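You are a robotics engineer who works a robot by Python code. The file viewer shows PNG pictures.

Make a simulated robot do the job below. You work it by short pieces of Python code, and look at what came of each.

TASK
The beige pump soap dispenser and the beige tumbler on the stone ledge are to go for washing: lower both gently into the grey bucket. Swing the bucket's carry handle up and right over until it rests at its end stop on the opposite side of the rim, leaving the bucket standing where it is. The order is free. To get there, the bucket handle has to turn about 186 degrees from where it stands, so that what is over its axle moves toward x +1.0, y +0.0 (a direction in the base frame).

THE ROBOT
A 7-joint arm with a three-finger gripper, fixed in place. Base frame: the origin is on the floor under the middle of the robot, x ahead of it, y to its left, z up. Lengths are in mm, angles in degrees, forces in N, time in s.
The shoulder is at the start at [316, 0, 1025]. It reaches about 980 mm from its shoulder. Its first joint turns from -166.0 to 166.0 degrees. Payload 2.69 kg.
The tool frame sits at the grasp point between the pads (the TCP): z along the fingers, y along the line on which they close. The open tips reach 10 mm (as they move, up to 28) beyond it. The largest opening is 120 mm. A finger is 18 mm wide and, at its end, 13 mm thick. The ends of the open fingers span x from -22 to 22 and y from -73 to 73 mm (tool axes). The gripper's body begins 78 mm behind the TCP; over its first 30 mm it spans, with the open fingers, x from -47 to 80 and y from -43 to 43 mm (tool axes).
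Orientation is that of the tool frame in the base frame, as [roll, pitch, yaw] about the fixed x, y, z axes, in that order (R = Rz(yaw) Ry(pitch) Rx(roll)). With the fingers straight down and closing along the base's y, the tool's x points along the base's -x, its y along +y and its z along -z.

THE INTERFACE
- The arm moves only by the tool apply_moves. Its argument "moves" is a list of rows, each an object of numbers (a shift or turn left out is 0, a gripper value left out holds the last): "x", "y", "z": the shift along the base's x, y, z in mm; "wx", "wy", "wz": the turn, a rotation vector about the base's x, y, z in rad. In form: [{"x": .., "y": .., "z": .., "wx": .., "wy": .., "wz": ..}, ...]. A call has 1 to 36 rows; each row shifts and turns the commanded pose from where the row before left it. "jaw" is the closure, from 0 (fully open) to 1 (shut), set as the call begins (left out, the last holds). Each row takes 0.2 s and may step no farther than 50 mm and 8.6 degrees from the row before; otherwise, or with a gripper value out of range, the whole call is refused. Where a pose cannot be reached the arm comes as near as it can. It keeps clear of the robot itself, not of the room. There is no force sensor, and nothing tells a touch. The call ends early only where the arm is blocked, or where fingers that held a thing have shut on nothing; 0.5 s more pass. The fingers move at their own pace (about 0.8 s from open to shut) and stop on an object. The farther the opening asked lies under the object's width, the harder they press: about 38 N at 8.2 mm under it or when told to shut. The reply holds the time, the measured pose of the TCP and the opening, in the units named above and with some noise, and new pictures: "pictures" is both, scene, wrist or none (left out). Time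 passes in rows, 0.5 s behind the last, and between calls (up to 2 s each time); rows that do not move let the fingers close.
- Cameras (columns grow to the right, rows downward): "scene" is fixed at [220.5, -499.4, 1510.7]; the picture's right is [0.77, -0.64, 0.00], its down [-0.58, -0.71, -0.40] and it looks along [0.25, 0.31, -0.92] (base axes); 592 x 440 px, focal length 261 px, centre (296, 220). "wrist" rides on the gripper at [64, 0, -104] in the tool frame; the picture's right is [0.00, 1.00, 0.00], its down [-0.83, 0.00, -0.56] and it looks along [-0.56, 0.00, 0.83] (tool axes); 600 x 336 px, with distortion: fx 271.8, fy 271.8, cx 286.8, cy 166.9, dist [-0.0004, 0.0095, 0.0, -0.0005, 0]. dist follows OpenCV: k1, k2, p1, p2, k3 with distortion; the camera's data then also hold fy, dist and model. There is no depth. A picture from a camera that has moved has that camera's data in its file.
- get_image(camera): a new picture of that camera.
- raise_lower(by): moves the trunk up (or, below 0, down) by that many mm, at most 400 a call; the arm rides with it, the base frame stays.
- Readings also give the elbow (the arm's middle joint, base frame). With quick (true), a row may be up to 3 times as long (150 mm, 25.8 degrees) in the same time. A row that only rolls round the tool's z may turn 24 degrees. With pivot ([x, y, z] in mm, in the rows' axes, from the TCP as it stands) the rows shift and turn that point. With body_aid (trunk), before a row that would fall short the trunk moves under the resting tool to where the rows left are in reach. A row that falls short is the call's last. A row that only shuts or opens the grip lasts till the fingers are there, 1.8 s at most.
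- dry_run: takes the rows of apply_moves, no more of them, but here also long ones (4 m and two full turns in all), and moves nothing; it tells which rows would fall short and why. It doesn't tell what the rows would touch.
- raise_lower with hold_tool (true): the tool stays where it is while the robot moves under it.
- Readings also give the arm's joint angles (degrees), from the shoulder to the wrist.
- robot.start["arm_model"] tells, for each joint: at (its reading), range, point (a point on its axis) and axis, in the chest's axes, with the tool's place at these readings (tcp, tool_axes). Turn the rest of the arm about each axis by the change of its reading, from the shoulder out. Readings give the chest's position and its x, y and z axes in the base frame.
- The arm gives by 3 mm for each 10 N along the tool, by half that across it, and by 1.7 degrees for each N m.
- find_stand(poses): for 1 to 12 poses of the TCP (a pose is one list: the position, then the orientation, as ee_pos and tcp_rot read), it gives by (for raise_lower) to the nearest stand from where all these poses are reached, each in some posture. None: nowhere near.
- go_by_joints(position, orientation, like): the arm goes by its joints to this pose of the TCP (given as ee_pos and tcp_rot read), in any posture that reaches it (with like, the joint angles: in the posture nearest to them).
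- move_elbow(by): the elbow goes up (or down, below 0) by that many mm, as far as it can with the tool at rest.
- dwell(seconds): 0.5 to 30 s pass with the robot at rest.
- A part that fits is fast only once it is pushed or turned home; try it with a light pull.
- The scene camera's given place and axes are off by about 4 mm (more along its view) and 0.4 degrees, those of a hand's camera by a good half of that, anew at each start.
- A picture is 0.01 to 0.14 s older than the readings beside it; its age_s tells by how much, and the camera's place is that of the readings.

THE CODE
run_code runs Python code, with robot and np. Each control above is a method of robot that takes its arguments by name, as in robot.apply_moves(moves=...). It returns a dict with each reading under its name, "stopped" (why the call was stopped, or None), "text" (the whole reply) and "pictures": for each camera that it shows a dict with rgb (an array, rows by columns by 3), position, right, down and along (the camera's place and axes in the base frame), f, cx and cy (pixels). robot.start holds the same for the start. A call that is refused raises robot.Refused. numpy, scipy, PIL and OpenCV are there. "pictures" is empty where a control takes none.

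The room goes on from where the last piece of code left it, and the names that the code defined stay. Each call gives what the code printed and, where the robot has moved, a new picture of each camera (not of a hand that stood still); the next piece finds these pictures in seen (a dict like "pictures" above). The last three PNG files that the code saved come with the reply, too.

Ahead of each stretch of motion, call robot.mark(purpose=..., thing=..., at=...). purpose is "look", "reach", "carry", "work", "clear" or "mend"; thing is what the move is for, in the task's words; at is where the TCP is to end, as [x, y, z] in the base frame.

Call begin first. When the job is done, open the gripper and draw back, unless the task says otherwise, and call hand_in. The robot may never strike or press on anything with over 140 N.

Request:
begin()

```text
The code runs in /workdir/runs/start0.
time_s: 0.0
ee_pos: [287.1, -339.8, 1223.4]
tcp_rot: [-180.0, 0.0, 179.9]
finger_gap: 120.1
joint angles: [57.1, -7.9, -32.6, 96.0, -4.2, 90.7, -89.5]
elbow: [291.0, 7.9, 1416.7]
trunk travel left (down, up): [-322.0, 264.0]
chest position: [317.3, -0.2, 1023.4]
chest axes: [[1.0, -0.0002, -0.0007], [0.0002, 1.0, 0.0002], [0.0007, -0.0002, 1.0]]
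at 0 s; pictures: scene, wrist
```

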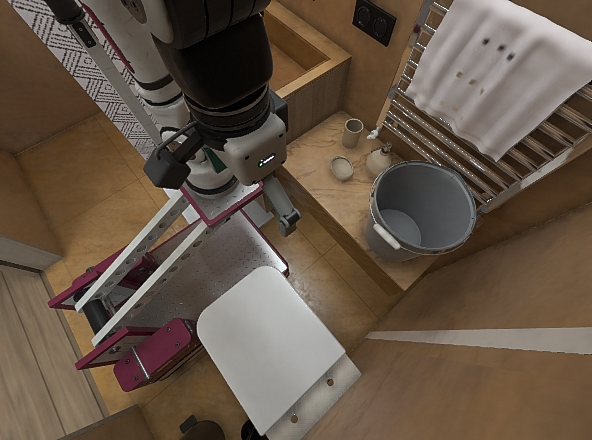

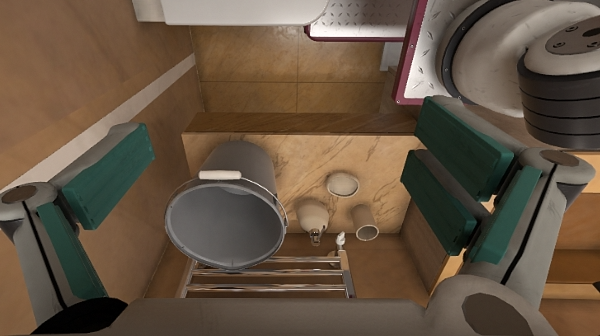

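```python
import numpy as np, cv2
from PIL import Image
S=robot.start
for k,v in S.items():
    if k!='pictures': print(k,v)
for c,p in S['pictures'].items():
    print(c,{k:v for k,v in p.items() if k!='rgb'})
def crop(p,box,sc,name,grid=True):
    im=p['rgb'][box[1]:box[3],box[0]:box[2]]
    im=cv2.resize(im,None,fx=sc,fy=sc,interpolation=cv2.INTER_CUBIC)
    im=np.ascontiguousarray(im)
    if grid:
        for x in range((box[0]+9)//10*10,box[2],10):
            X=int((x-box[0]+.5)*sc); cv2.line(im,(X,0),(X,8),(255,255,0),1)
            if x%20==0: cv2.putText(im,str(x),(X-12,22),0,0.4,(255,255,0),1)
        for y in range((box[1]+9)//10*10,box[3],10):
            Y=int((y-box[1]+.5)*sc); cv2.line(im,(0,Y),(8,Y),(255,255,0),1)
            if y%20==0: cv2.putText(im,str(y),(10,Y+4),0,0.4,(255,255,0),1)
    Image.fromarray(im).save(name)
    return im
crop(S['pictures']['scene'],(310,100,500,280),6,'a.png')
crop(S['pictures']['wrist'],(150,120,410,300),5,'b.png')
```

```text
stopped None
text time_s: 0.0
ee_pos: [287.1, -339.8, 1223.4]
tcp_rot: [-180.0, 0.0, 179.9]
finger_gap: 120.1
joint angles: [57.1, -7.9, -32.6, 96.0, -4.2, 90.7, -89.5]
elbow: [291.0, 7.9, 1416.7]
trunk travel left (down, up): [-322.0, 264.0]
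chest position: [317.3, -0.2, 1023.4]
chest axes: [[1.0, -0.0002, -0.0007], [0.0002, 1.0, 0.0002], [0.0007, -0.0002, 1.0]]
time_s 0.0
ee_pos [287.1, -339.8, 1223.4]
tcp_rot [-180.0, 0.0, 179.9]
finger_gap 120.1
joint angles [57.1, -7.9, -32.6, 96.0, -4.2, 90.7, -89.5]
elbow [291.0, 7.9, 1416.7]
trunk travel left (down, up) [-322.0, 264.0]
chest position [317.3, -0.2, 1023.4]
chest axes [[1.0, -0.0002, -0.0007], [0.0002, 1.0, 0.0002], [0.0007, -0.0002, 1.0]]
arm_model {'at': [57.14, -7.9, -32.56, 96.01, -4.24, 90.66, -89.49], 'range': [[-164.0, 164.0], [-84.0, 118.0], [-147.0, 147.0], [2.0, 147.0], [-164.0, 164.0], [-115.0, 115.0], [-172.0, 172.0]], 'point': [[-0.6, 0.2, -156.3], [-0.7, 0.2, 1.5], [-9.6, 13.8, 118.0], [-30.2, 7.3, 394.4], [-32.1, -103.5, 434.1], [-30.1, -340.0, 436.9], [-30.0, -340.0, 366.9]], 'axis': [[0.0007, -0.0002, -1.0], [0.84, 0.5427, 0.0005], [-0.0753, 0.1157, 0.9904], [0.9972, 0.0096, 0.0747], [0.0088, -0.9999, 0.0118], [1.0, 0.0088, 0.0007], [0.0007, -0.0002, -1.0]], 'slides': [False, False, False, False, False, False, False], 'tcp': [-29.9, -340.0, 201.5], 'tool_axes': [[-1.0, 0.0002, -0.0007], [0.0002, 1.0, -0.0002], [0.0007, -0.0002, -1.0]]}
scene {'position': array([ 220.5, -499.4, 1510.7]), 'right': array([ 0.7716, -0.6361,  0.    ]), 'down': array([-0.5834, -0.7077, -0.3985]), 'along': array([ 0.2535,  0.3075, -0.9172]), 'f': 260.7, 'cx': 296.0, 'cy': 220.0, 'age_s': 0.054}
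wrist {'position': array([ 224.1, -341.6, 1327.5]), 'right': array([-0.003 ,  1.    ,  0.0011]), 'down': array([0.8313, 0.0019, 0.5559]), 'along': array([ 0.5559,  0.0026, -0.8313]), 'f': 271.8, 'cx': 286.8, 'cy': 166.9, 'fy': 271.8, 'dist': array([-0.0004,  0.0095,  0.    , -0.0005,  0.    ]), 'model': 'radial', 'age_s': 0.044}
at 0 s; pictures: a.png, b.png
```

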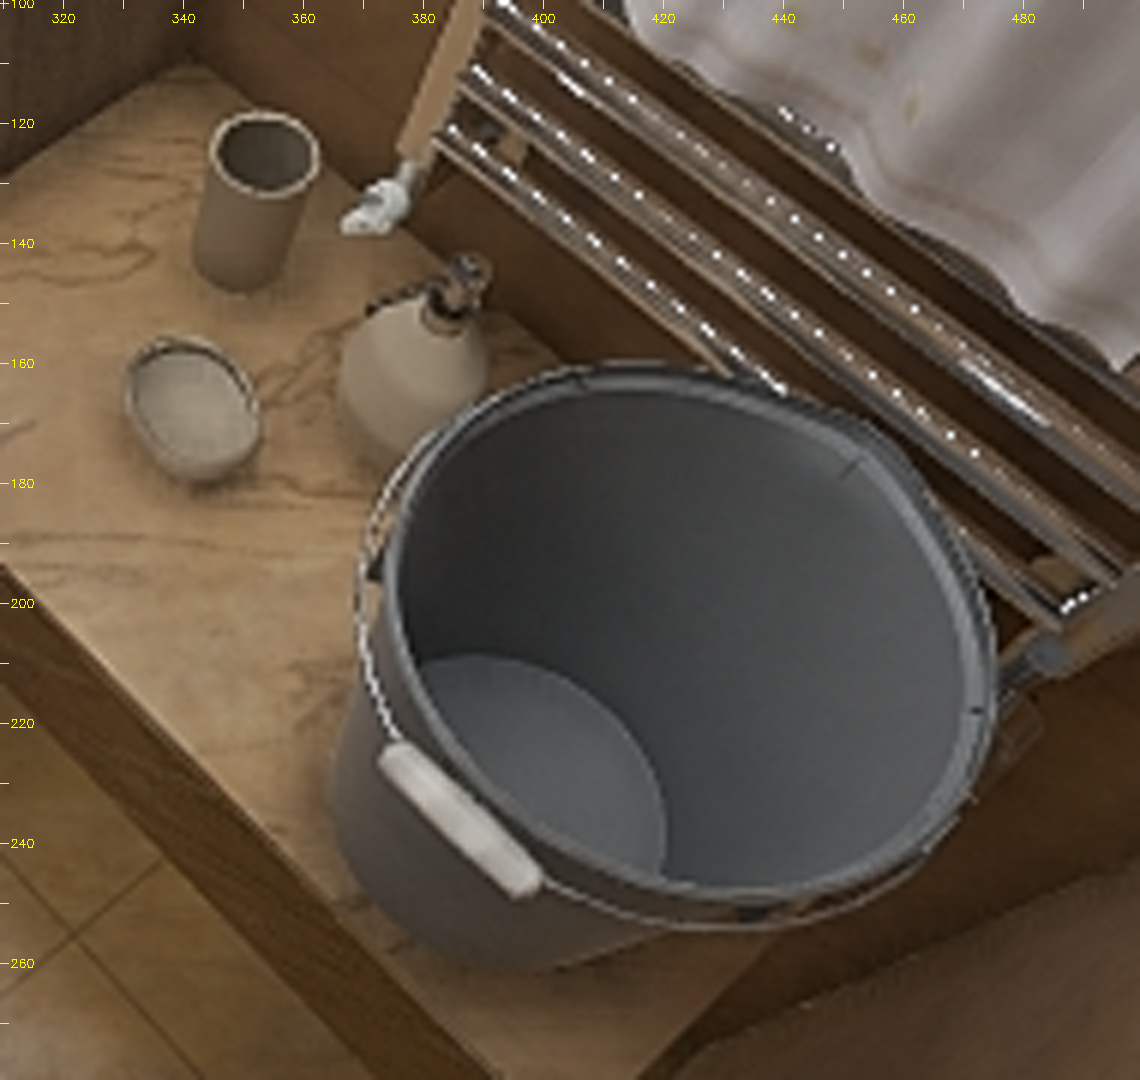

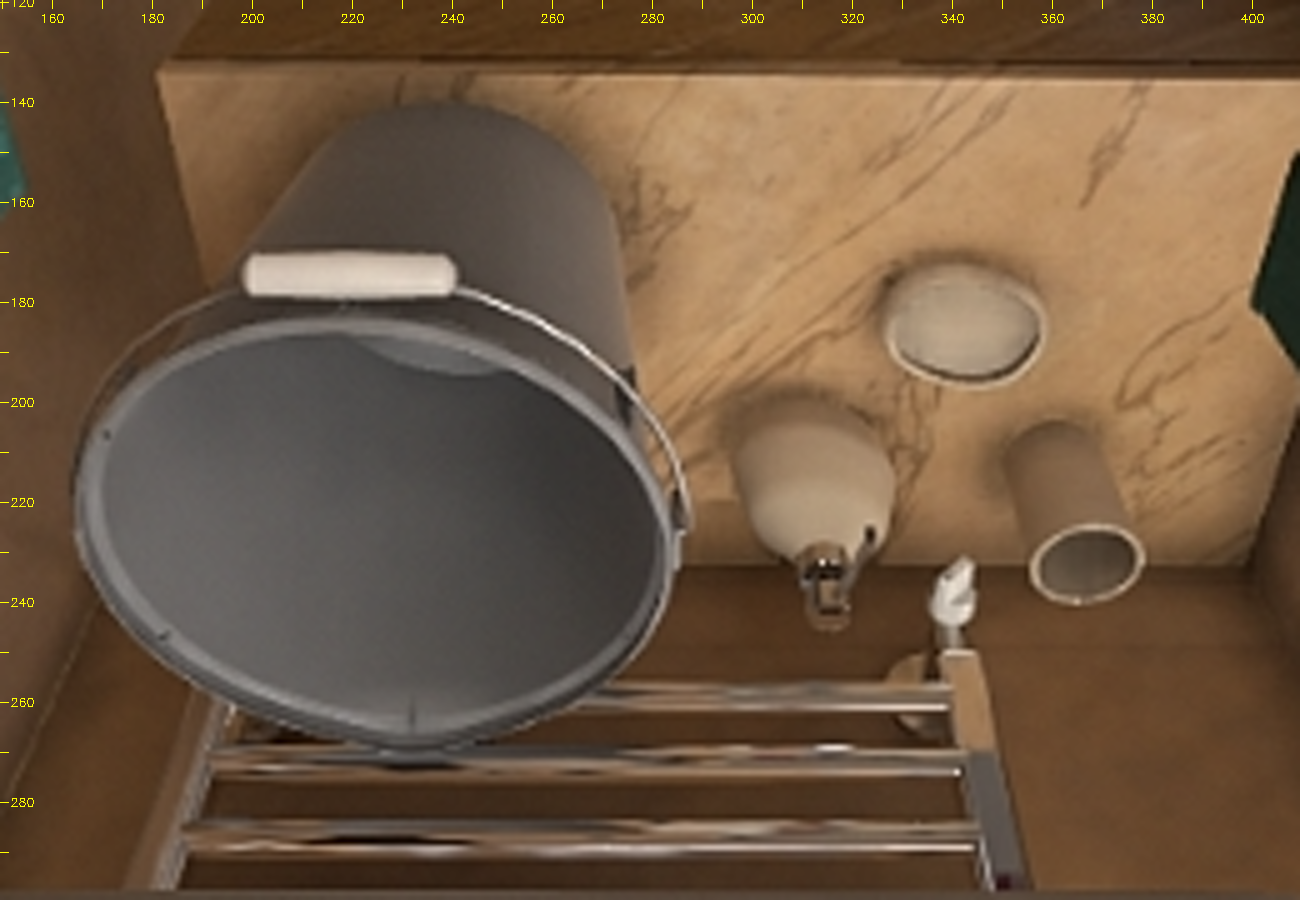

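```python
from scipy.spatial.transform import Rotation as Rot
from scipy.optimize import least_squares
np.set_printoptions(precision=1,suppress=True,linewidth=150)
def KD(p):
    K=np.array([[p['f'],0,p['cx']],[0,p.get('fy',p['f']),p['cy']],[0,0,1.]])
    return K,np.array(p.get('dist',np.zeros(5)),float)
def Rc(p): return np.array([p['right'],p['down'],p['along']],float)
def ray(p,uv):
    K,D=KD(p)
    n=cv2.undistortPoints(np.array([[uv]],float),K,D)[0,0]
    d=Rc(p).T@np.array([n[0],n[1],1.]); return np.array(p['position'],float),d/np.linalg.norm(d)
def proj(p,X):
    X=np.atleast_2d(np.array(X,float)); K,D=KD(p)
    Xc=(X-p['position'])@Rc(p).T
    return cv2.projectPoints(Xc,np.zeros(3),np.zeros(3),K,D)[0][:,0]
def tri(*obs):
    A=np.zeros((3,3));b=np.zeros(3)
    for p,uv in obs:
        o,d=ray(p,uv);M=np.eye(3)-np.outer(d,d);A+=M;b+=M@o
    X=np.linalg.solve(A,b)
    return X,[np.round(proj(p,X)[0]-uv,1) for p,uv in obs]
def onz(p,uv,z):
    o,d=ray(p,uv);return o+d*(z-o[2])/d[2]
def onax(p,uv,ax,v):
    o,d=ray(p,uv);return o+d*(v-o[ax])/d[ax]
s0=S['pictures']['scene'];w0=S['pictures']['wrist']
def a(x,y): return (310+x/6-.5,100+y/6-.5)
def b(x,y): return (150+x/5-.5,120+y/5-.5)
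pts={'tumbler top':(a(265,153),b(1087,564)),
'grip +y':(a(390,749),b(457,275)),
'grip -y':(a(533,888),b(244,275)),
'pump top':(a(470,270),b(829,617)),
'nozzle':(a(371,308),b(870,533)),
'dish':(a(192,405),b(965,328)),
'spoutmark':(a(850,468),b(412,715)),
'rimmark':(a(976,711),b(165,636)),
'valve tip':(a(346,226),b(962,562)),
'corner':(a(192,62),b(1250,566)),
'rad corner':(a(410,155),b(958,652)),
'lug+y':(a(378,565),b(626,385)),
}
for k,(u,v) in pts.items(): print(k,*tri((s0,u),(w0,v)))
crop(s0,(296,0,592,220),4,'a.png')
crop(s0,(0,0,592,440),2,'b.png')
```

```text
tumbler top [ 811.6 -107.3  789.3] [array([0.1, 1.3]), array([1.3, 1.1])]
grip +y [ 539.4 -430.3  887.3] [array([-0.3,  0.9]), array([0.6, 1.1])]
grip -y [ 534.4 -511.5  895.9] [array([-0.5,  1.2]), array([0.7, 1.5])]
pump top [ 800.  -260.4  837.3] [array([-0. ,  1.2]), array([0.9, 1.1])]
nozzle [ 748.1 -240.9  827.1] [array([-0. ,  1.4]), array([1.2, 1.3])]
dish [ 700.2 -178.1  713.6] [array([-0.1,  1. ]), array([0.8, 1. ])]
spoutmark [ 786.1 -470.4  909.9] [array([-0.2,  1.3]), array([0.8, 1.2])]
rimmark [ 728.3 -577.8  910.5] [array([-0.4,  1.4]), array([0.8, 1.3])]
valve tip [ 800.  -181.6  799.5] [array([0. , 1.6]), array([1.3, 1.4])]
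corner [909.3  37.8 697.2] [array([0.1, 0.3]), array([0.3, 0.2])]
rad corner [ 836.1 -184.7  832.6] [array([0.1, 1.8]), array([1.5, 1.6])]
lug+y [ 604.1 -363.7  879.8] [array([-0.3,  1.5]), array([1. , 1.6])]
at 0 s; pictures: a.png, b.png
```

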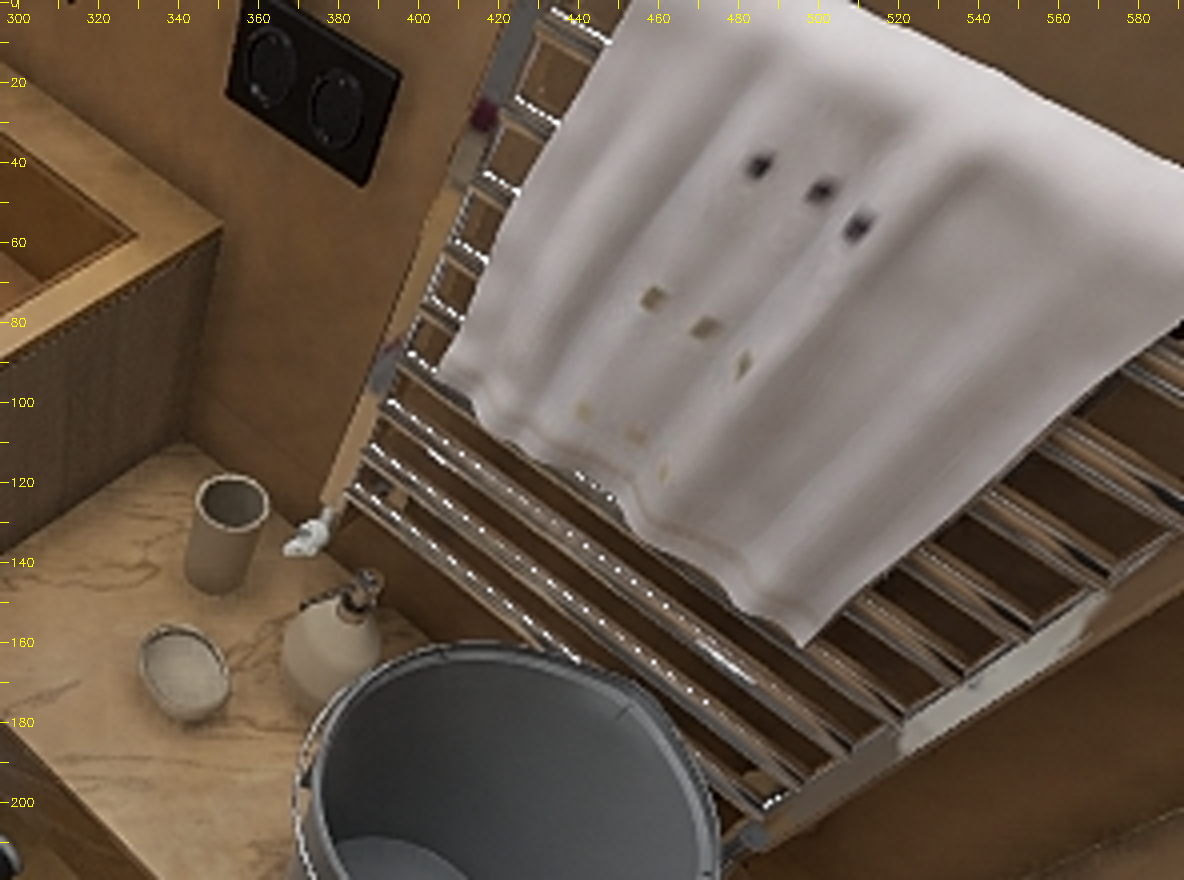

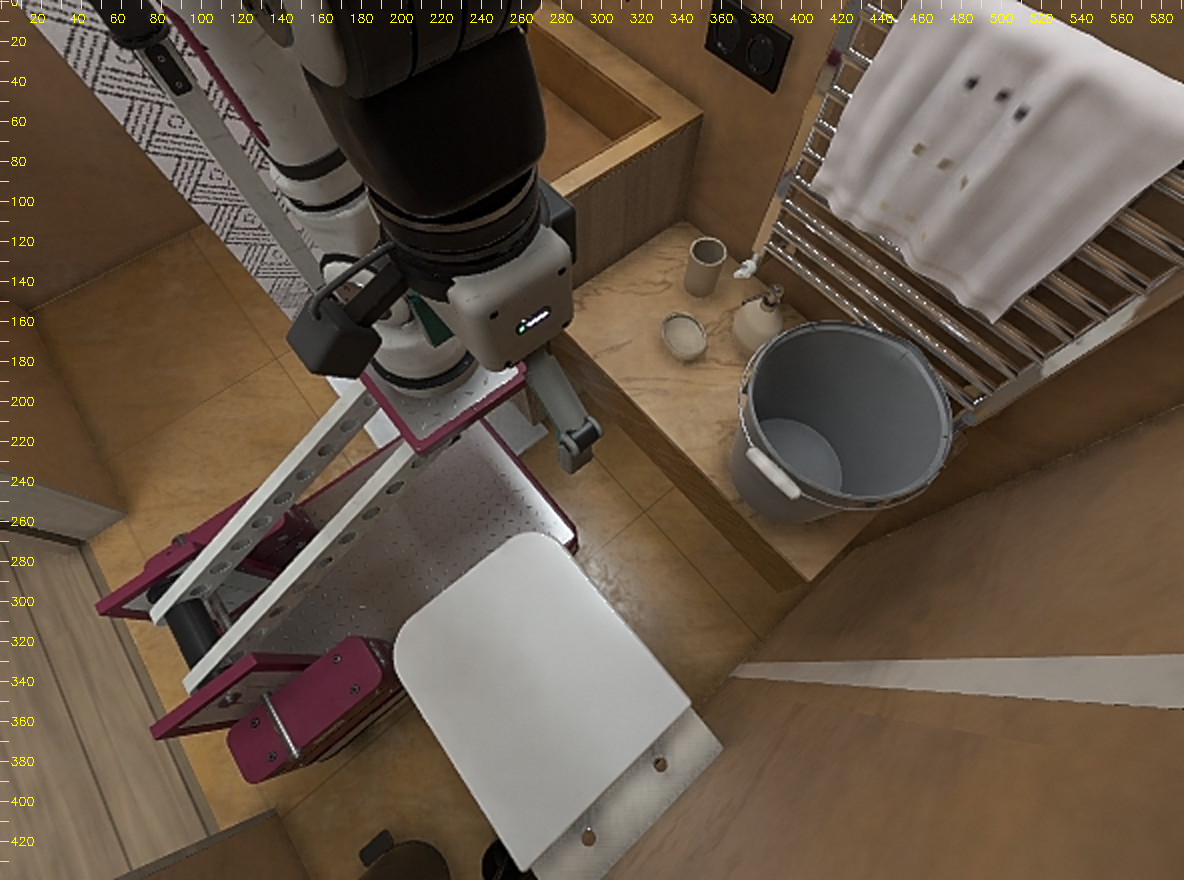

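```python
def avg(cam,n=6):
    ps=[robot.get_image(camera=cam)['pictures'][cam] for i in range(n)]
    p=dict(ps[0]); p['rgb']=np.mean([q['rgb'].astype(float) for q in ps],0).round().astype(np.uint8)
    for k in('position','right','down','along'): p[k]=np.mean([q[k] for q in ps],0)
    return p
r=robot.get_image(camera='wrist'); print(r['text'])
s0=avg('scene');w0=avg('wrist')
with np.printoptions(precision=4): print({k:v for k,v in w0.items() if k!='rgb'})
crop(w0,(0,80,200,336),4,'a.png')
crop(w0,(390,80,600,336),4,'b.png')
crop(s0,(130,60,320,250),5,'c.png')
```

```text
taken
{'position': array([ 224.1, -341.6, 1327.5]), 'right': array([-0.003 ,  1.    ,  0.0011]), 'down': array([0.8313, 0.0019, 0.5559]), 'along': array([ 0.5559,  0.0026, -0.8313]), 'f': 271.8, 'cx': 286.8, 'cy': 166.9, 'fy': 271.8, 'dist': array([-0.0004,  0.0095,  0.    , -0.0005,  0.    ]), 'model': 'radial', 'age_s': 0.044}
at 0 s; pictures: a.png, b.png, c.png
```

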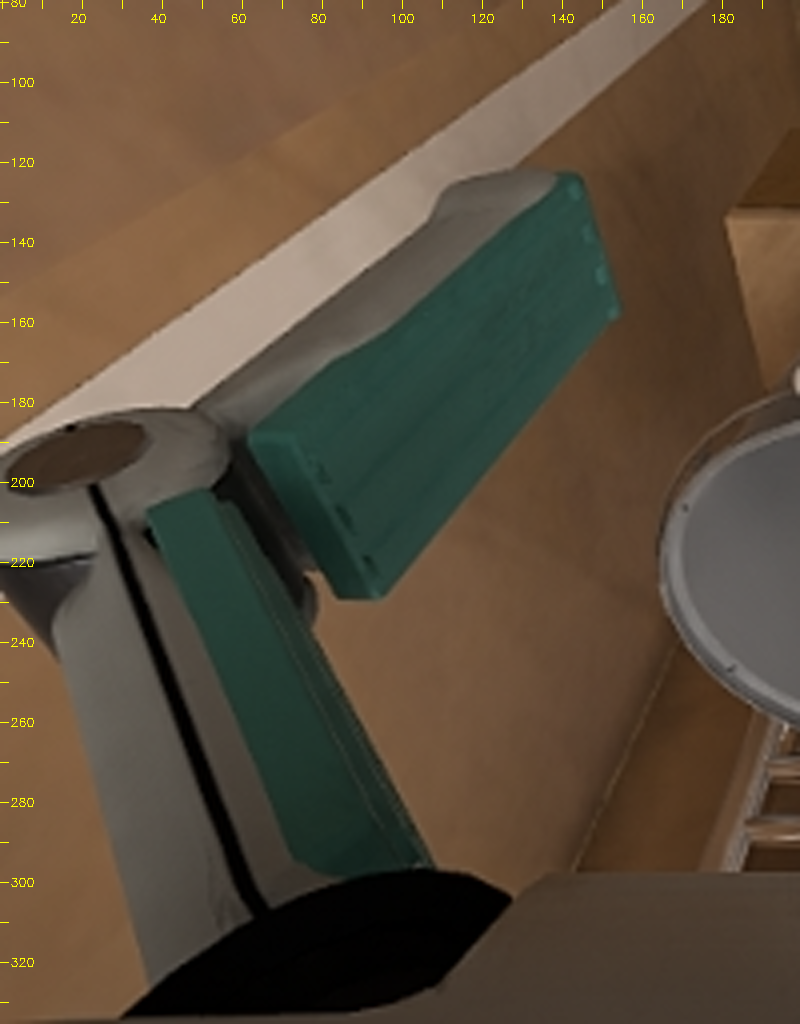

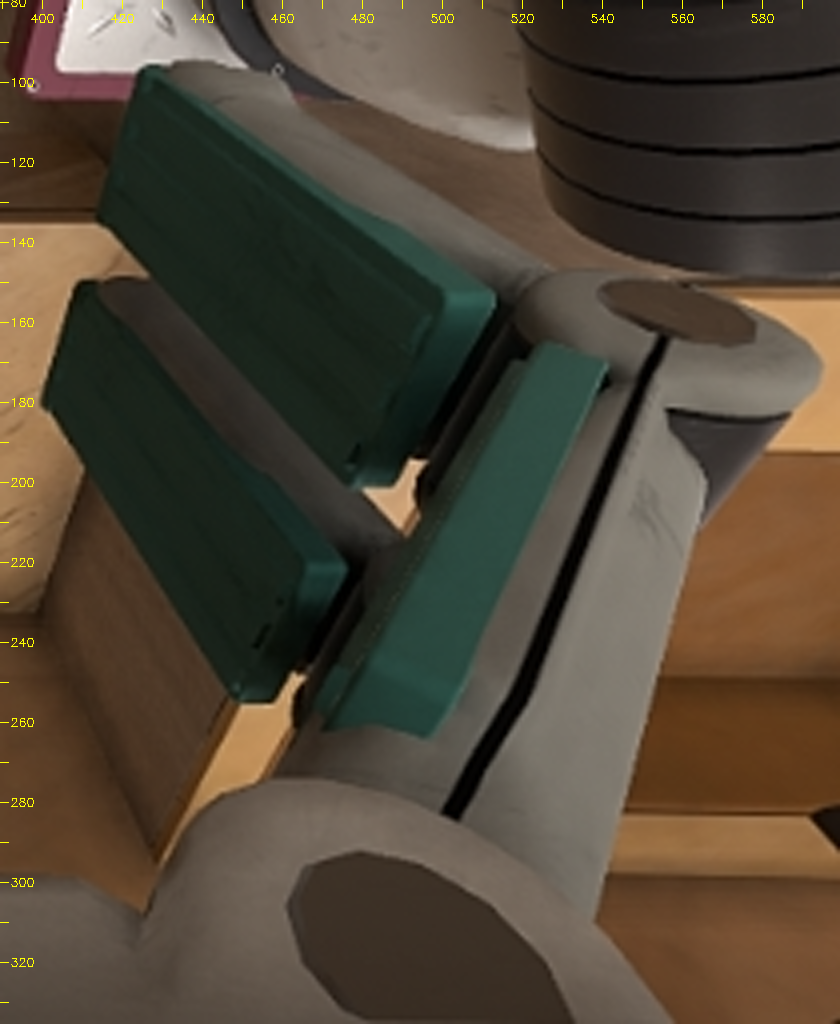

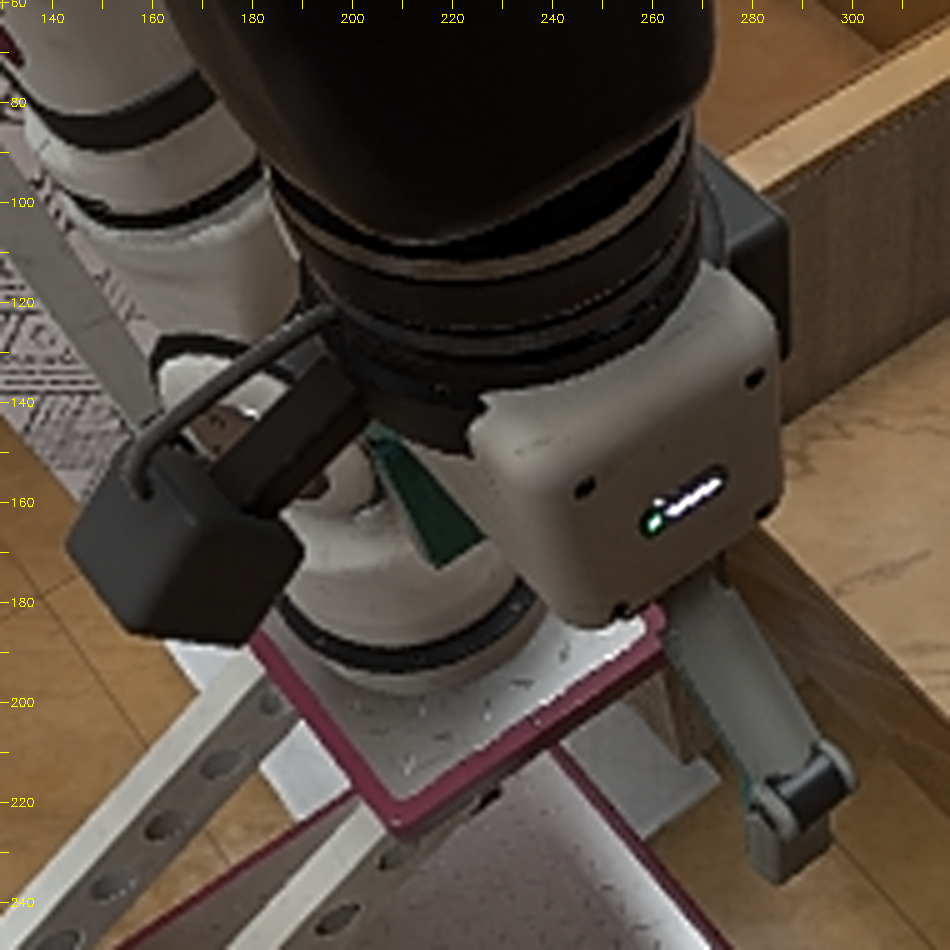

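```python
def Rm(rpy): return Rot.from_euler('xyz',rpy,degrees=True).as_matrix()
def rpy(R): return Rot.from_matrix(R).as_euler('xyz',degrees=True)
P0=np.array(S['ee_pos']);R0=Rm(S['tcp_rot'])
def intool(p,P,R):
    q=dict(p);q['position']=R.T@(p['position']-P)
    for k in('right','down','along'):q[k]=R.T@p[k]
    return q
wt=intool(w0,P0,R0);st=intool(s0,P0,R0)
with np.printoptions(precision=4): print(wt['position'],Rc(wt))
A=lambda x,y:(x/4-.5,80+y/4-.5);B=lambda x,y:(390+x/4-.5,80+y/4-.5);C=lambda x,y:(130+x/5-.5,60+y/5-.5)
for n,uv in dict(tip1=A(582,175),tip2=A(620,315),base1=A(295,432),base2=A(383,597)).items(): print(n,onax(wt,uv,1,-60))
for n,uv in dict(t1=B(140,68),t2=B(98,218),b1=B(443,292),b2=B(352,486),t3=B(77,283),t4=B(43,403),b3=B(305,560),b4=B(238,700)).items(): print(n,onax(wt,uv,1,60))
print('knuckle',onax(wt,A(77,457),0,10),onax(wt,B(677,312),0,22),onax(wt,B(820,370),0,20),'root',onax(wt,B(430,950),0,24))
print('cam housing', [onax(st,C(*u),1,-21) for u in[(130,633),(250,645),(303,550),(195,560)]], [onax(st,C(*u),1,21) for u in [(65,545),(160,410)]])
print('side',[onax(st,C(*u),1,-43) for u in[(585,487),(755,378),(622,610),(765,512)]])
print('box',[onax(st,C(*u),0,-47) for u in[(785,215),(788,355),(700,145)]])
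print('knuckle',[onax(st,C(*u),0,0) for u in[(815,795),(805,865),(700,590)]])
crop(s0,(355,150,490,270),8,'a.png')
crop(w0,(155,130,300,280),8,'b.png')
```

```text
[  62.9968   -1.91   -104.1   ] [[ 0.0047  1.     -0.0011]
 [-0.8313  0.0034 -0.5559]
 [-0.5559  0.0036  0.8313]]
tip1 [ 15.3 -60.   -0.8]
tip2 [ -1.  -60.   -1.9]
base1 [ 16.5 -60.  -45.1]
base2 [  0.7 -60.  -45.3]
t1 [21.9 60.  14.4]
t2 [ 3.5 60.  13.9]
b1 [ 23.   60.  -36.5]
b2 [  5.3  60.  -37.3]
t3 [-5.8 60.  14.3]
t4 [-24.4  60.   14. ]
b3 [ -3.7  60.  -36.5]
b4 [-21.6  60.  -37. ]
knuckle [ 10.  -82.2 -39.9] [ 22.   76.3 -37.5] [ 20.   83.3 -41.8] root [ 24.   28.  -83.8]
cam housing [array([  82.7,  -21. , -125.6]), array([  70.8,  -21. , -109.3]), array([  56.1,  -21. , -121.6]), array([  69.4,  -21. , -131.4])] [array([  85.5,   21. , -102.9]), array([  60. ,   21. , -117.6])]
side [array([  18.2,  -43. , -127.6]), array([ -14. ,  -43. , -127.9]), array([ 17.8, -43. , -92.8]), array([-13.9, -43. , -93.4])]
box [array([ -47. ,   -8.4, -115.7]), array([-47. ,  -7.5, -79.9]), array([ -47. ,   17. , -113.9])]
knuckle [array([  0. , -73.3, -40.6]), array([  0. , -68.4,  10.2]), array([  0. , -39.5, -77.4])]
at 0 s; pictures: a.png, b.png
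```

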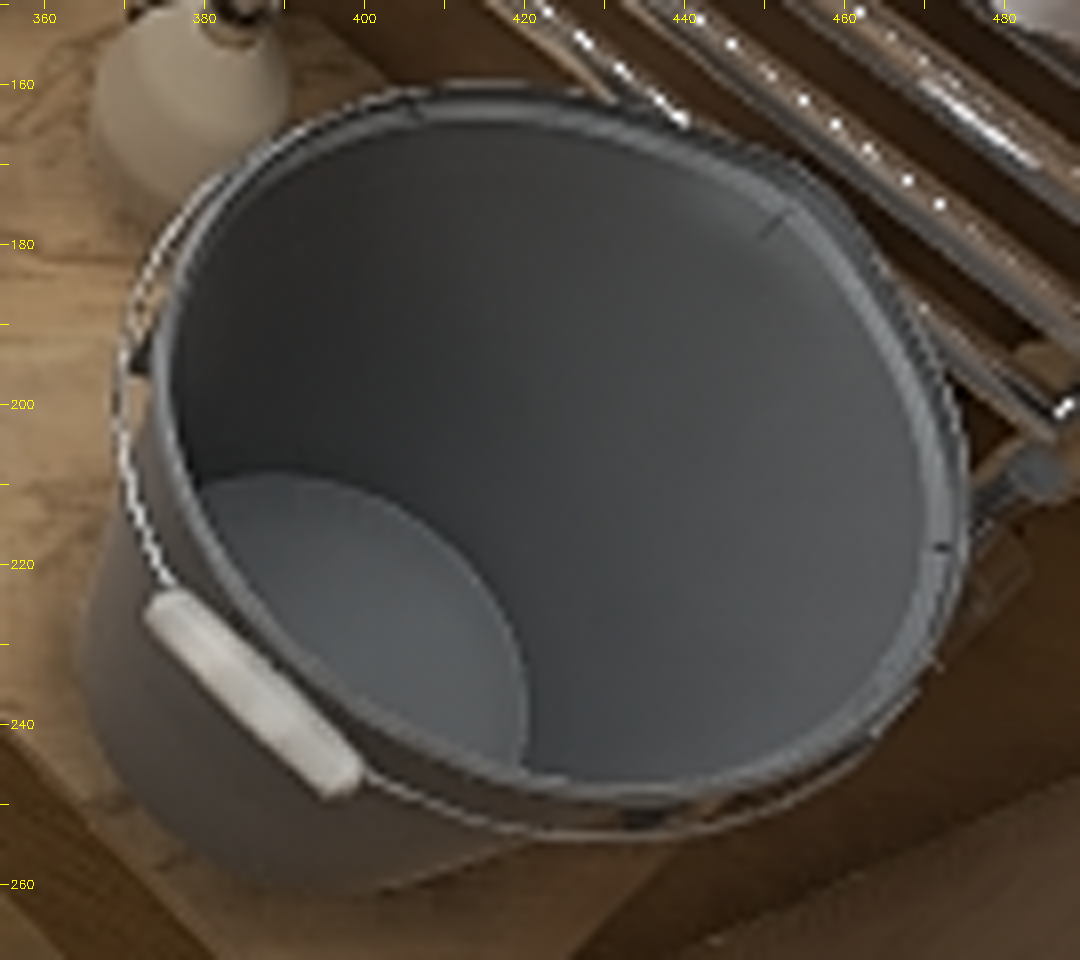

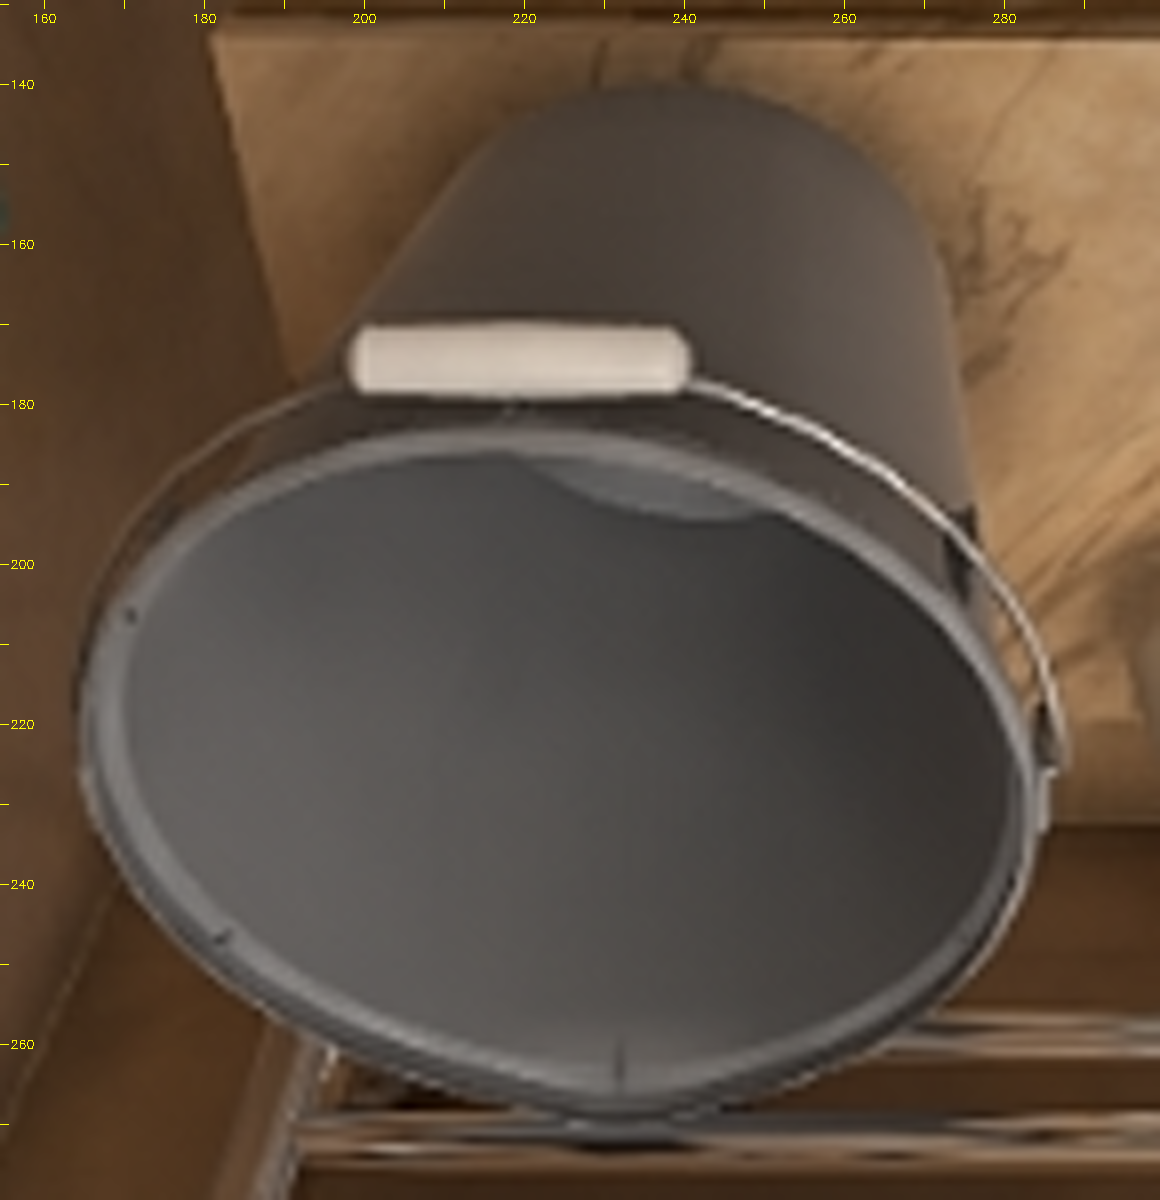

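```python
A=lambda x,y:(355+x/8-.5,150+y/8-.5);B=lambda x,y:(155+x/8-.5,130+y/8-.5)
rim_s=[A(*u) for u in[(168,380),(185,280),(240,190),(330,135),(420,114),(520,112),(620,130),(930,450),(940,547),(900,660),(800,745),(650,790),(520,778),(400,725),(280,630),(200,510)]]
rim_w=[B(*u) for u in[(500,440),(350,465),(220,530),(131,614),(103,720),(135,840),(222,937),(340,1010),(870,1010),(970,940),(1022,800),(990,670),(900,570),(780,500),(640,453)]]
def circ(P):
    P=np.array(P);M=np.c_[2*P[:,:2],np.ones(len(P))];s=np.linalg.lstsq(M,(P[:,:2]**2).sum(1),rcond=None)[0]
    r=np.sqrt(s[2]+s[0]**2+s[1]**2);return s[:2],round(r,1),round(np.std(np.linalg.norm(P[:,:2]-s[:2],axis=1)),1)
for z in(890,900,910,920,930):
    print(z,circ([onz(s0,u,z) for u in rim_s]),circ([onz(w0,u,z) for u in rim_w]))
fl=[A(*u) for u in[(200,485),(280,472),(380,493),(460,550),(510,625),(528,700),(521,765)]]
ob=[A(*u) for u in[(80,650),(95,730),(150,810),(230,868),(330,895)]]
ow=[B(*u) for u in[(510,135),(580,97),(670,82),(770,100),(850,145),(905,215)]]
for z in(680,690,700): print(z,circ([onz(s0,u,z+5) for u in fl]),circ([onz(s0,u,z) for u in fl+ob]),circ([onz(w0,u,z) for u in ow+[B(700,520)]]))
print('ledge',onz(w0,(181,133.5),690),onz(w0,(410,135),690),onz(w0,(300,232),690),onz(w0,(399,232),690))
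for x in (800,820): print('towel',[onax(s0,u,0,x) for u in[(406,93),(496,161),(455,130),(453,2),(590,42),(540,40)]])
print('vanity top',onax(s0,(351,56),0,909),onax(s0,(351,56),1,38))
AM=S['arm_model']
def fk(q,chest=None,axes=None):
    T=np.eye(4);pts=[]
    for i in range(7):
        p=np.array(AM['point'][i]);ax=np.array(AM['axis'][i]);ax=ax/np.linalg.norm(ax)
        pts.append(T[:3,:3]@p+T[:3,3])
        Ri=Rot.from_rotvec(ax*np.radians(q[i]-AM['at'][i])).as_matrix()
        Ti=np.eye(4);Ti[:3,:3]=Ri;Ti[:3,3]=p-Ri@p;T=T@Ti
    c=np.array(S['chest position'] if chest is None else chest)
    return T[:3,:3]@np.array(AM['tcp'])+T[:3,3]+c,T[:3,:3]@np.array(AM['tool_axes']).T,np.array(pts)+c
def ik(P,R,q0,chest=None):
    lo,hi=np.array(AM['range']).T
    def f(q):
        p,r,_=fk(q,chest);return np.r_[p-P,300*Rot.from_matrix(r@R.T).as_rotvec(),0.05*(q-q0)]
    s=least_squares(f,np.clip(q0,lo+.01,hi-.01),bounds=(lo,hi));return s.x,np.linalg.norm(s.fun[:6])
def ori(yaw=0,tilt=0,roll=0):
    # fingers lean by tilt toward heading yaw; camera on the rear side (roll 0)
    return Rot.from_euler('z',yaw,degrees=True).as_matrix()@Rot.from_euler('y',-tilt,degrees=True).as_matrix()@Rot.from_euler('z',roll,degrees=True).as_matrix()@np.diag([-1.,1,-1])
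q0=np.array(S['joint angles'])
for P,R in[((811,-107,780),ori(0,15)),((800,-260,810),ori(0,20)),((665,-470,780),ori(-45,0)),((665,-470,1060),ori(-45,0)),((535,-470,890),ori(0,45,90)),((535,-470,890),ori(0,45,-90)),((800,-470,890),ori(0,20,90)),((800,-470,890),ori(0,20,-90))]:
    q,e=ik(np.array(P),R,q0);print(P,q,round(e,1),fk(q)[2][[3,5]].ravel())
```

```text
890 (array([ 687.1, -467.7]), np.float64(126.8), np.float64(1.2)) (array([ 686.8, -478.8]), np.float64(127.6), np.float64(1.5))
900 (array([ 679.6, -468.3]), np.float64(124.7), np.float64(1.2)) (array([ 676.2, -475.7]), np.float64(124.7), np.float64(1.5))
910 (array([ 672.1, -468.8]), np.float64(122.7), np.float64(1.2)) (array([ 665.6, -472.5]), np.float64(121.8), np.float64(1.5))
920 (array([ 664.6, -469.3]), np.float64(120.6), np.float64(1.1)) (array([ 655.1, -469.4]), np.float64(118.9), np.float64(1.4))
930 (array([ 657. , -469.8]), np.float64(118.6), np.float64(1.1)) (array([ 644.5, -466.3]), np.float64(116.0), np.float64(1.4))
680 (array([ 670.5, -467.7]), np.float64(92.5), np.float64(0.5)) (array([ 670.8, -468.1]), np.float64(94.8), np.float64(0.8)) (array([ 664.9, -473.3]), np.float64(93.8), np.float64(1.6))
690 (array([ 665.1, -468.1]), np.float64(91.4), np.float64(0.5)) (array([ 665.4, -468.5]), np.float64(93.7), np.float64(0.8)) (array([ 658.1, -471.3]), np.float64(92.3), np.float64(1.6))
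700 (array([ 659.6, -468.5]), np.float64(90.2), np.float64(0.5)) (array([ 660. , -468.9]), np.float64(92.5), np.float64(0.8)) (array([ 651.3, -469.3]), np.float64(90.9), np.float64(1.6))
ledge [ 546.4 -615.4  690. ] [549.2 -17.3 690. ] [ 913.4 -294.4  690. ] [912.8  38.5 690. ]
towel [array([ 800. , -241.7, 1025.3]), array([ 800. , -511.5, 1020.4]), array([ 800. , -396.8, 1022.5]), array([ 800. , -251.4, 1230.1]), array([ 800. , -471.5, 1265.1]), array([ 800. , -415. , 1240.8])]
towel [array([ 820. , -232.8, 1008.6]), array([ 820. , -511.9, 1003.5]), array([ 820. , -393.3, 1005.7]), array([ 820. , -242.8, 1220.4]), array([ 820. , -470.5, 1256.6]), array([ 820. , -412.1, 1231.5])]
vanity top [909.   44.3 924.8] [901.1  38.  931.6]
(811, -107, 780) [  9.4  38.1  -5.6 118.4  37.5  11.3 -49.4] 0.1 [ 584.5  -47.9 1309.9  750.1 -107.2 1007.4]
(800, -260, 810) [ 33.5  37.7   0.9 111.9  37.6  16.8 -67.8] 0.1 [ 542.3 -148.8 1311.6  719.5 -260.1 1031.3]
(665, -470, 780) [ 36.5  52.9 -26.4  88.4  29.6  45.8 -29.7] 0.1 [ 574.7 -212.1 1233.9  664.9 -470.1 1015.4]
(665, -470, 1060) [ 35.7  34.1 -29.9  72.   16.6  78.1 -19.7] 0.1 [ 506.3 -160.2 1330.9  664.9 -470.1 1295.4]
(535, -470, 890) [ 128.2   54.1   62.5  113.    -3.1   27.3 -170.1] 0.1 [ 140.7 -278.9 1240.7  368.6 -470.1 1056.5]
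(535, -470, 890) [ 65.9  36.3 -22.8 113.   74.7  61.4 -50.4] 0.1 [ 409.2 -243.9 1320.3  368.5 -470.  1056.4]
(800, -470, 890) [  56.5   46.3   12.    77.7    9.2   43.7 -145.1] 0.1 [ 494.  -253.8 1268.7  719.5 -470.  1111.2]
(800, -470, 890) [ 34.1  48.4 -26.2  77.8  45.5  52.4  12.6] 0.1 [ 568.8 -191.3 1259.7  719.3 -470.  1111.2]
at 0 s; pictures: none, as the robot has not moved
```

```python
from scipy.interpolate import PchipInterpolator,CubicSpline
from scipy.spatial.transform import Slerp
cmdP=P0.copy();cmdR=R0.copy();last=None
def path(wps,v=40,w=6.5,ramp=2.5,vend=None):
    Ps=np.array([cmdP]+[np.array(p,float) for p,_ in wps]);Rs=Rot.from_matrix([cmdR]+[r for _,r in wps])
    d=np.maximum(np.linalg.norm(np.diff(Ps,axis=0),axis=1)/v,np.degrees((Rs[1:]*Rs[:-1].inv()).magnitude())/w)
    s=np.r_[0,np.cumsum(np.maximum(d,1e-3))]
    n=max(2,int(np.ceil(s[-1]+ramp)))
    k=np.arange(n)+.5;wt=np.minimum(1,np.minimum(k,n-k)/ramp);u=np.clip(np.cumsum(wt)/wt.sum()*s[-1],0,s[-1])
    return list(zip(PchipInterpolator(s,Ps)(u),Slerp(s,Rs)(u).as_matrix()))
def rows_of(poses):
    P,R=cmdP,cmdR;rows=[]
    for p,r in poses:
        d=p-P;w=Rot.from_matrix(r@R.T).as_rotvec()
        rows.append(dict(zip(('x','y','z','wx','wy','wz'),map(float,np.r_[d,w]))));P,R=p,r
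    return rows
def run(poses,gap=None,**kw):
    global cmdP,cmdR,last
    if gap is not None: kw['jaw']=float(np.clip(1-gap/120,0,1))
    last=robot.apply_moves(moves=rows_of(poses),**kw)
    cmdP,cmdR=np.array(poses[-1][0],float),poses[-1][1]
    print(last['text']);print('stopped',last['stopped'],'| err',np.array(last['ee_pos'])-cmdP,np.degrees(Rot.from_matrix(Rm(last['tcp_rot'])@cmdR.T).as_rotvec()))
    return last
ps=path([((510,-280,1100),ori(0,0))])
print(robot.dry_run(moves=rows_of(ps))['text'])
robot.mark(purpose='reach',thing='beige tumbler',at=[808,-107,780])
run(ps)
w1=avg('wrist');w1['P']=np.array(last['ee_pos']);w1['R']=Rm(last['tcp_rot'])
with np.printoptions(precision=4): t=intool(w1,w1['P'],w1['R']);print(t['position'],Rc(t))
crop(w1,(150,40,450,300),4,'a.png')
```

```text
every row is in reach
time_s: 2.5
ee_pos: [511.4, -280.4, 1100.5]
tcp_rot: [-180.0, -0.1, 179.9]
finger_gap: 120.1
joint angles: [43.0, -5.6, -11.3, 115.3, -1.2, 70.3, -53.7]
elbow: [314.4, -3.8, 1419.9]
joints allow a turn about the tool's z of: [230.0, -120.0]
trunk travel left (down, up): [-322.0, 264.0]
chest position: [317.4, -0.1, 1023.4]
chest axes: [[1.0, 0.0, -0.0008], [0.0, 1.0, 0.0002], [0.0008, -0.0002, 1.0]]
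stopped None | err [ 1.4 -0.4  0.5] [ 0.   0.1 -0.1]
[  62.9817    0.3904 -103.5902] [[ 0.007   1.      0.0001]
 [-0.8317  0.006  -0.5551]
 [-0.555   0.0038  0.8318]]
at 2 s; pictures: scene, wrist, a.png
```

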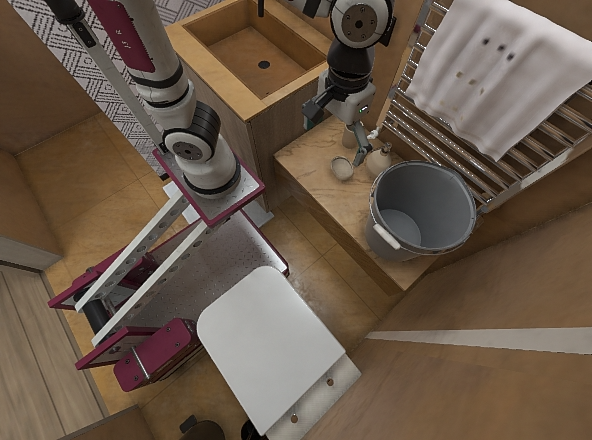

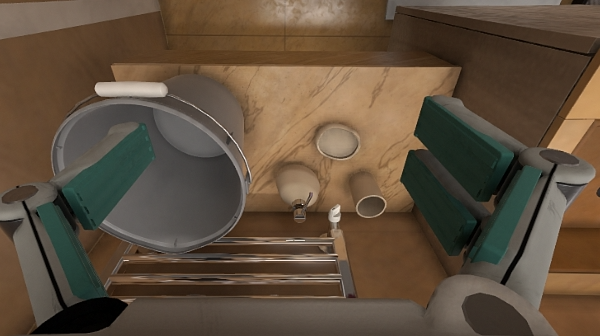

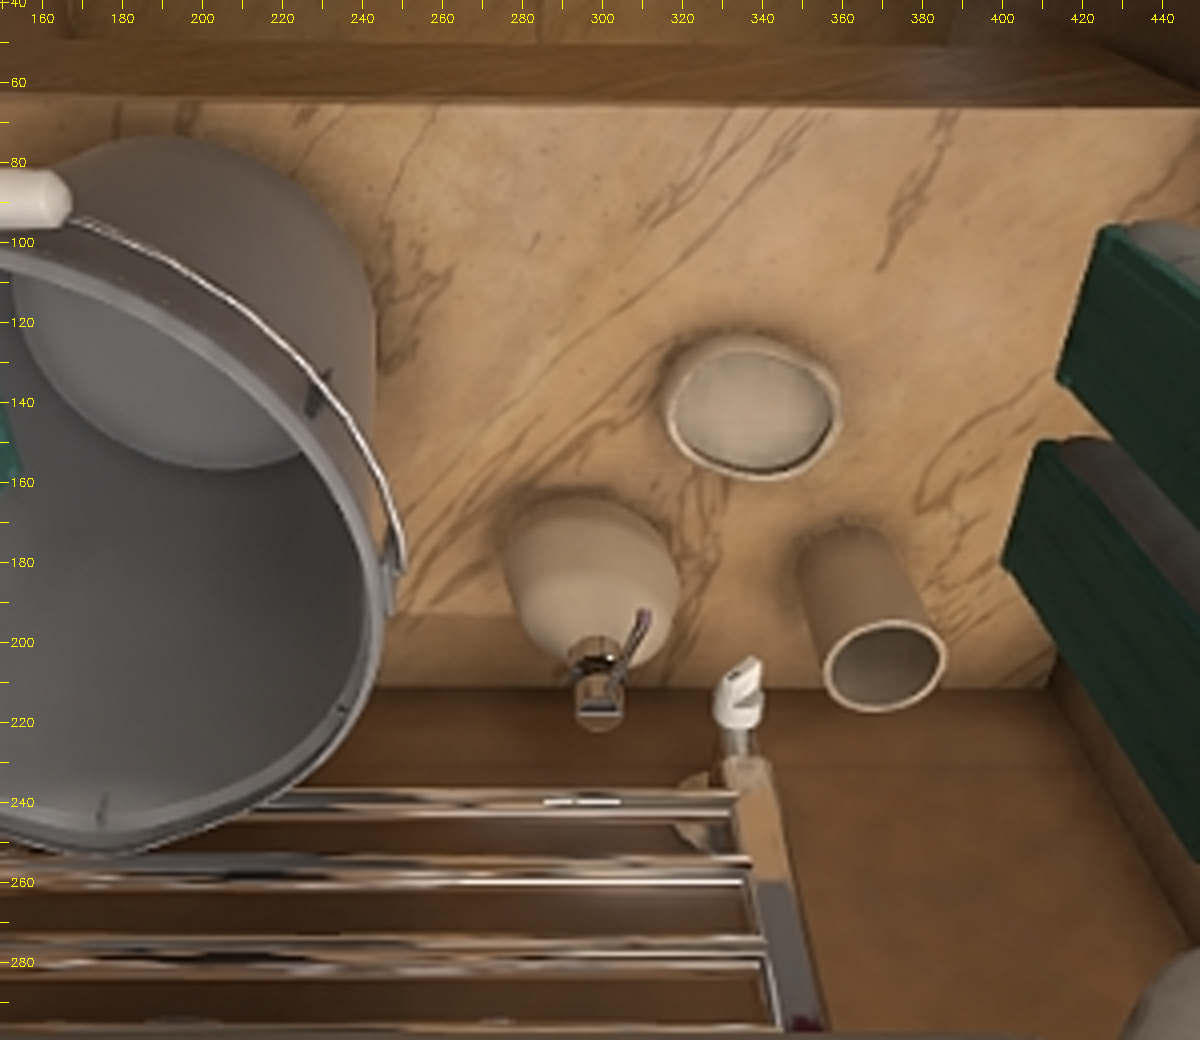

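```python
s1=avg('scene')
def snap(n=5):
    w=avg('wrist',n);w['P']=np.array(last['ee_pos']);w['R']=Rm(last['tcp_rot']);w['cP']=cmdP.copy();w['cR']=cmdR.copy();w['gap']=last['finger_gap'];return w
w0['P']=P0;w0['R']=R0
run(path([((720,-135,910),ori(0,10))]),gap=100)
w2=snap()
with np.printoptions(precision=4): t=intool(w2,w2['P'],w2['R']);print(t['position'],Rc(t))
crop(w2,(130,0,430,260),4,'a.png')
crop(w1,(30,50,270,270),5,'b.png')
```

```text
time_s: 5.7
ee_pos: [720.7, -135.3, 911.2]
tcp_rot: [180.0, 9.7, 180.0]
finger_gap: 100.1
joint angles: [23.5, 15.3, 3.5, 126.1, 4.9, 29.5, -24.4]
elbow: [447.3, -55.1, 1393.7]
joints allow a turn about the tool's z of: [250.0, -210.0]
trunk travel left (down, up): [-322.0, 264.0]
chest position: [317.6, 0.1, 1023.4]
chest axes: [[1.0, 0.0, -0.001], [0.0, 1.0, 0.0001], [0.001, -0.0001, 1.0]]
stopped None | err [ 0.7 -0.3  1.2] [ 0.   0.3 -0. ]
[  62.8144   -2.     -103.7671] [[ 0.0043  1.     -0.0007]
 [-0.8323  0.0032 -0.5543]
 [-0.5543  0.0031  0.8323]]
at 6 s; pictures: scene, wrist, a.png, b.png
```

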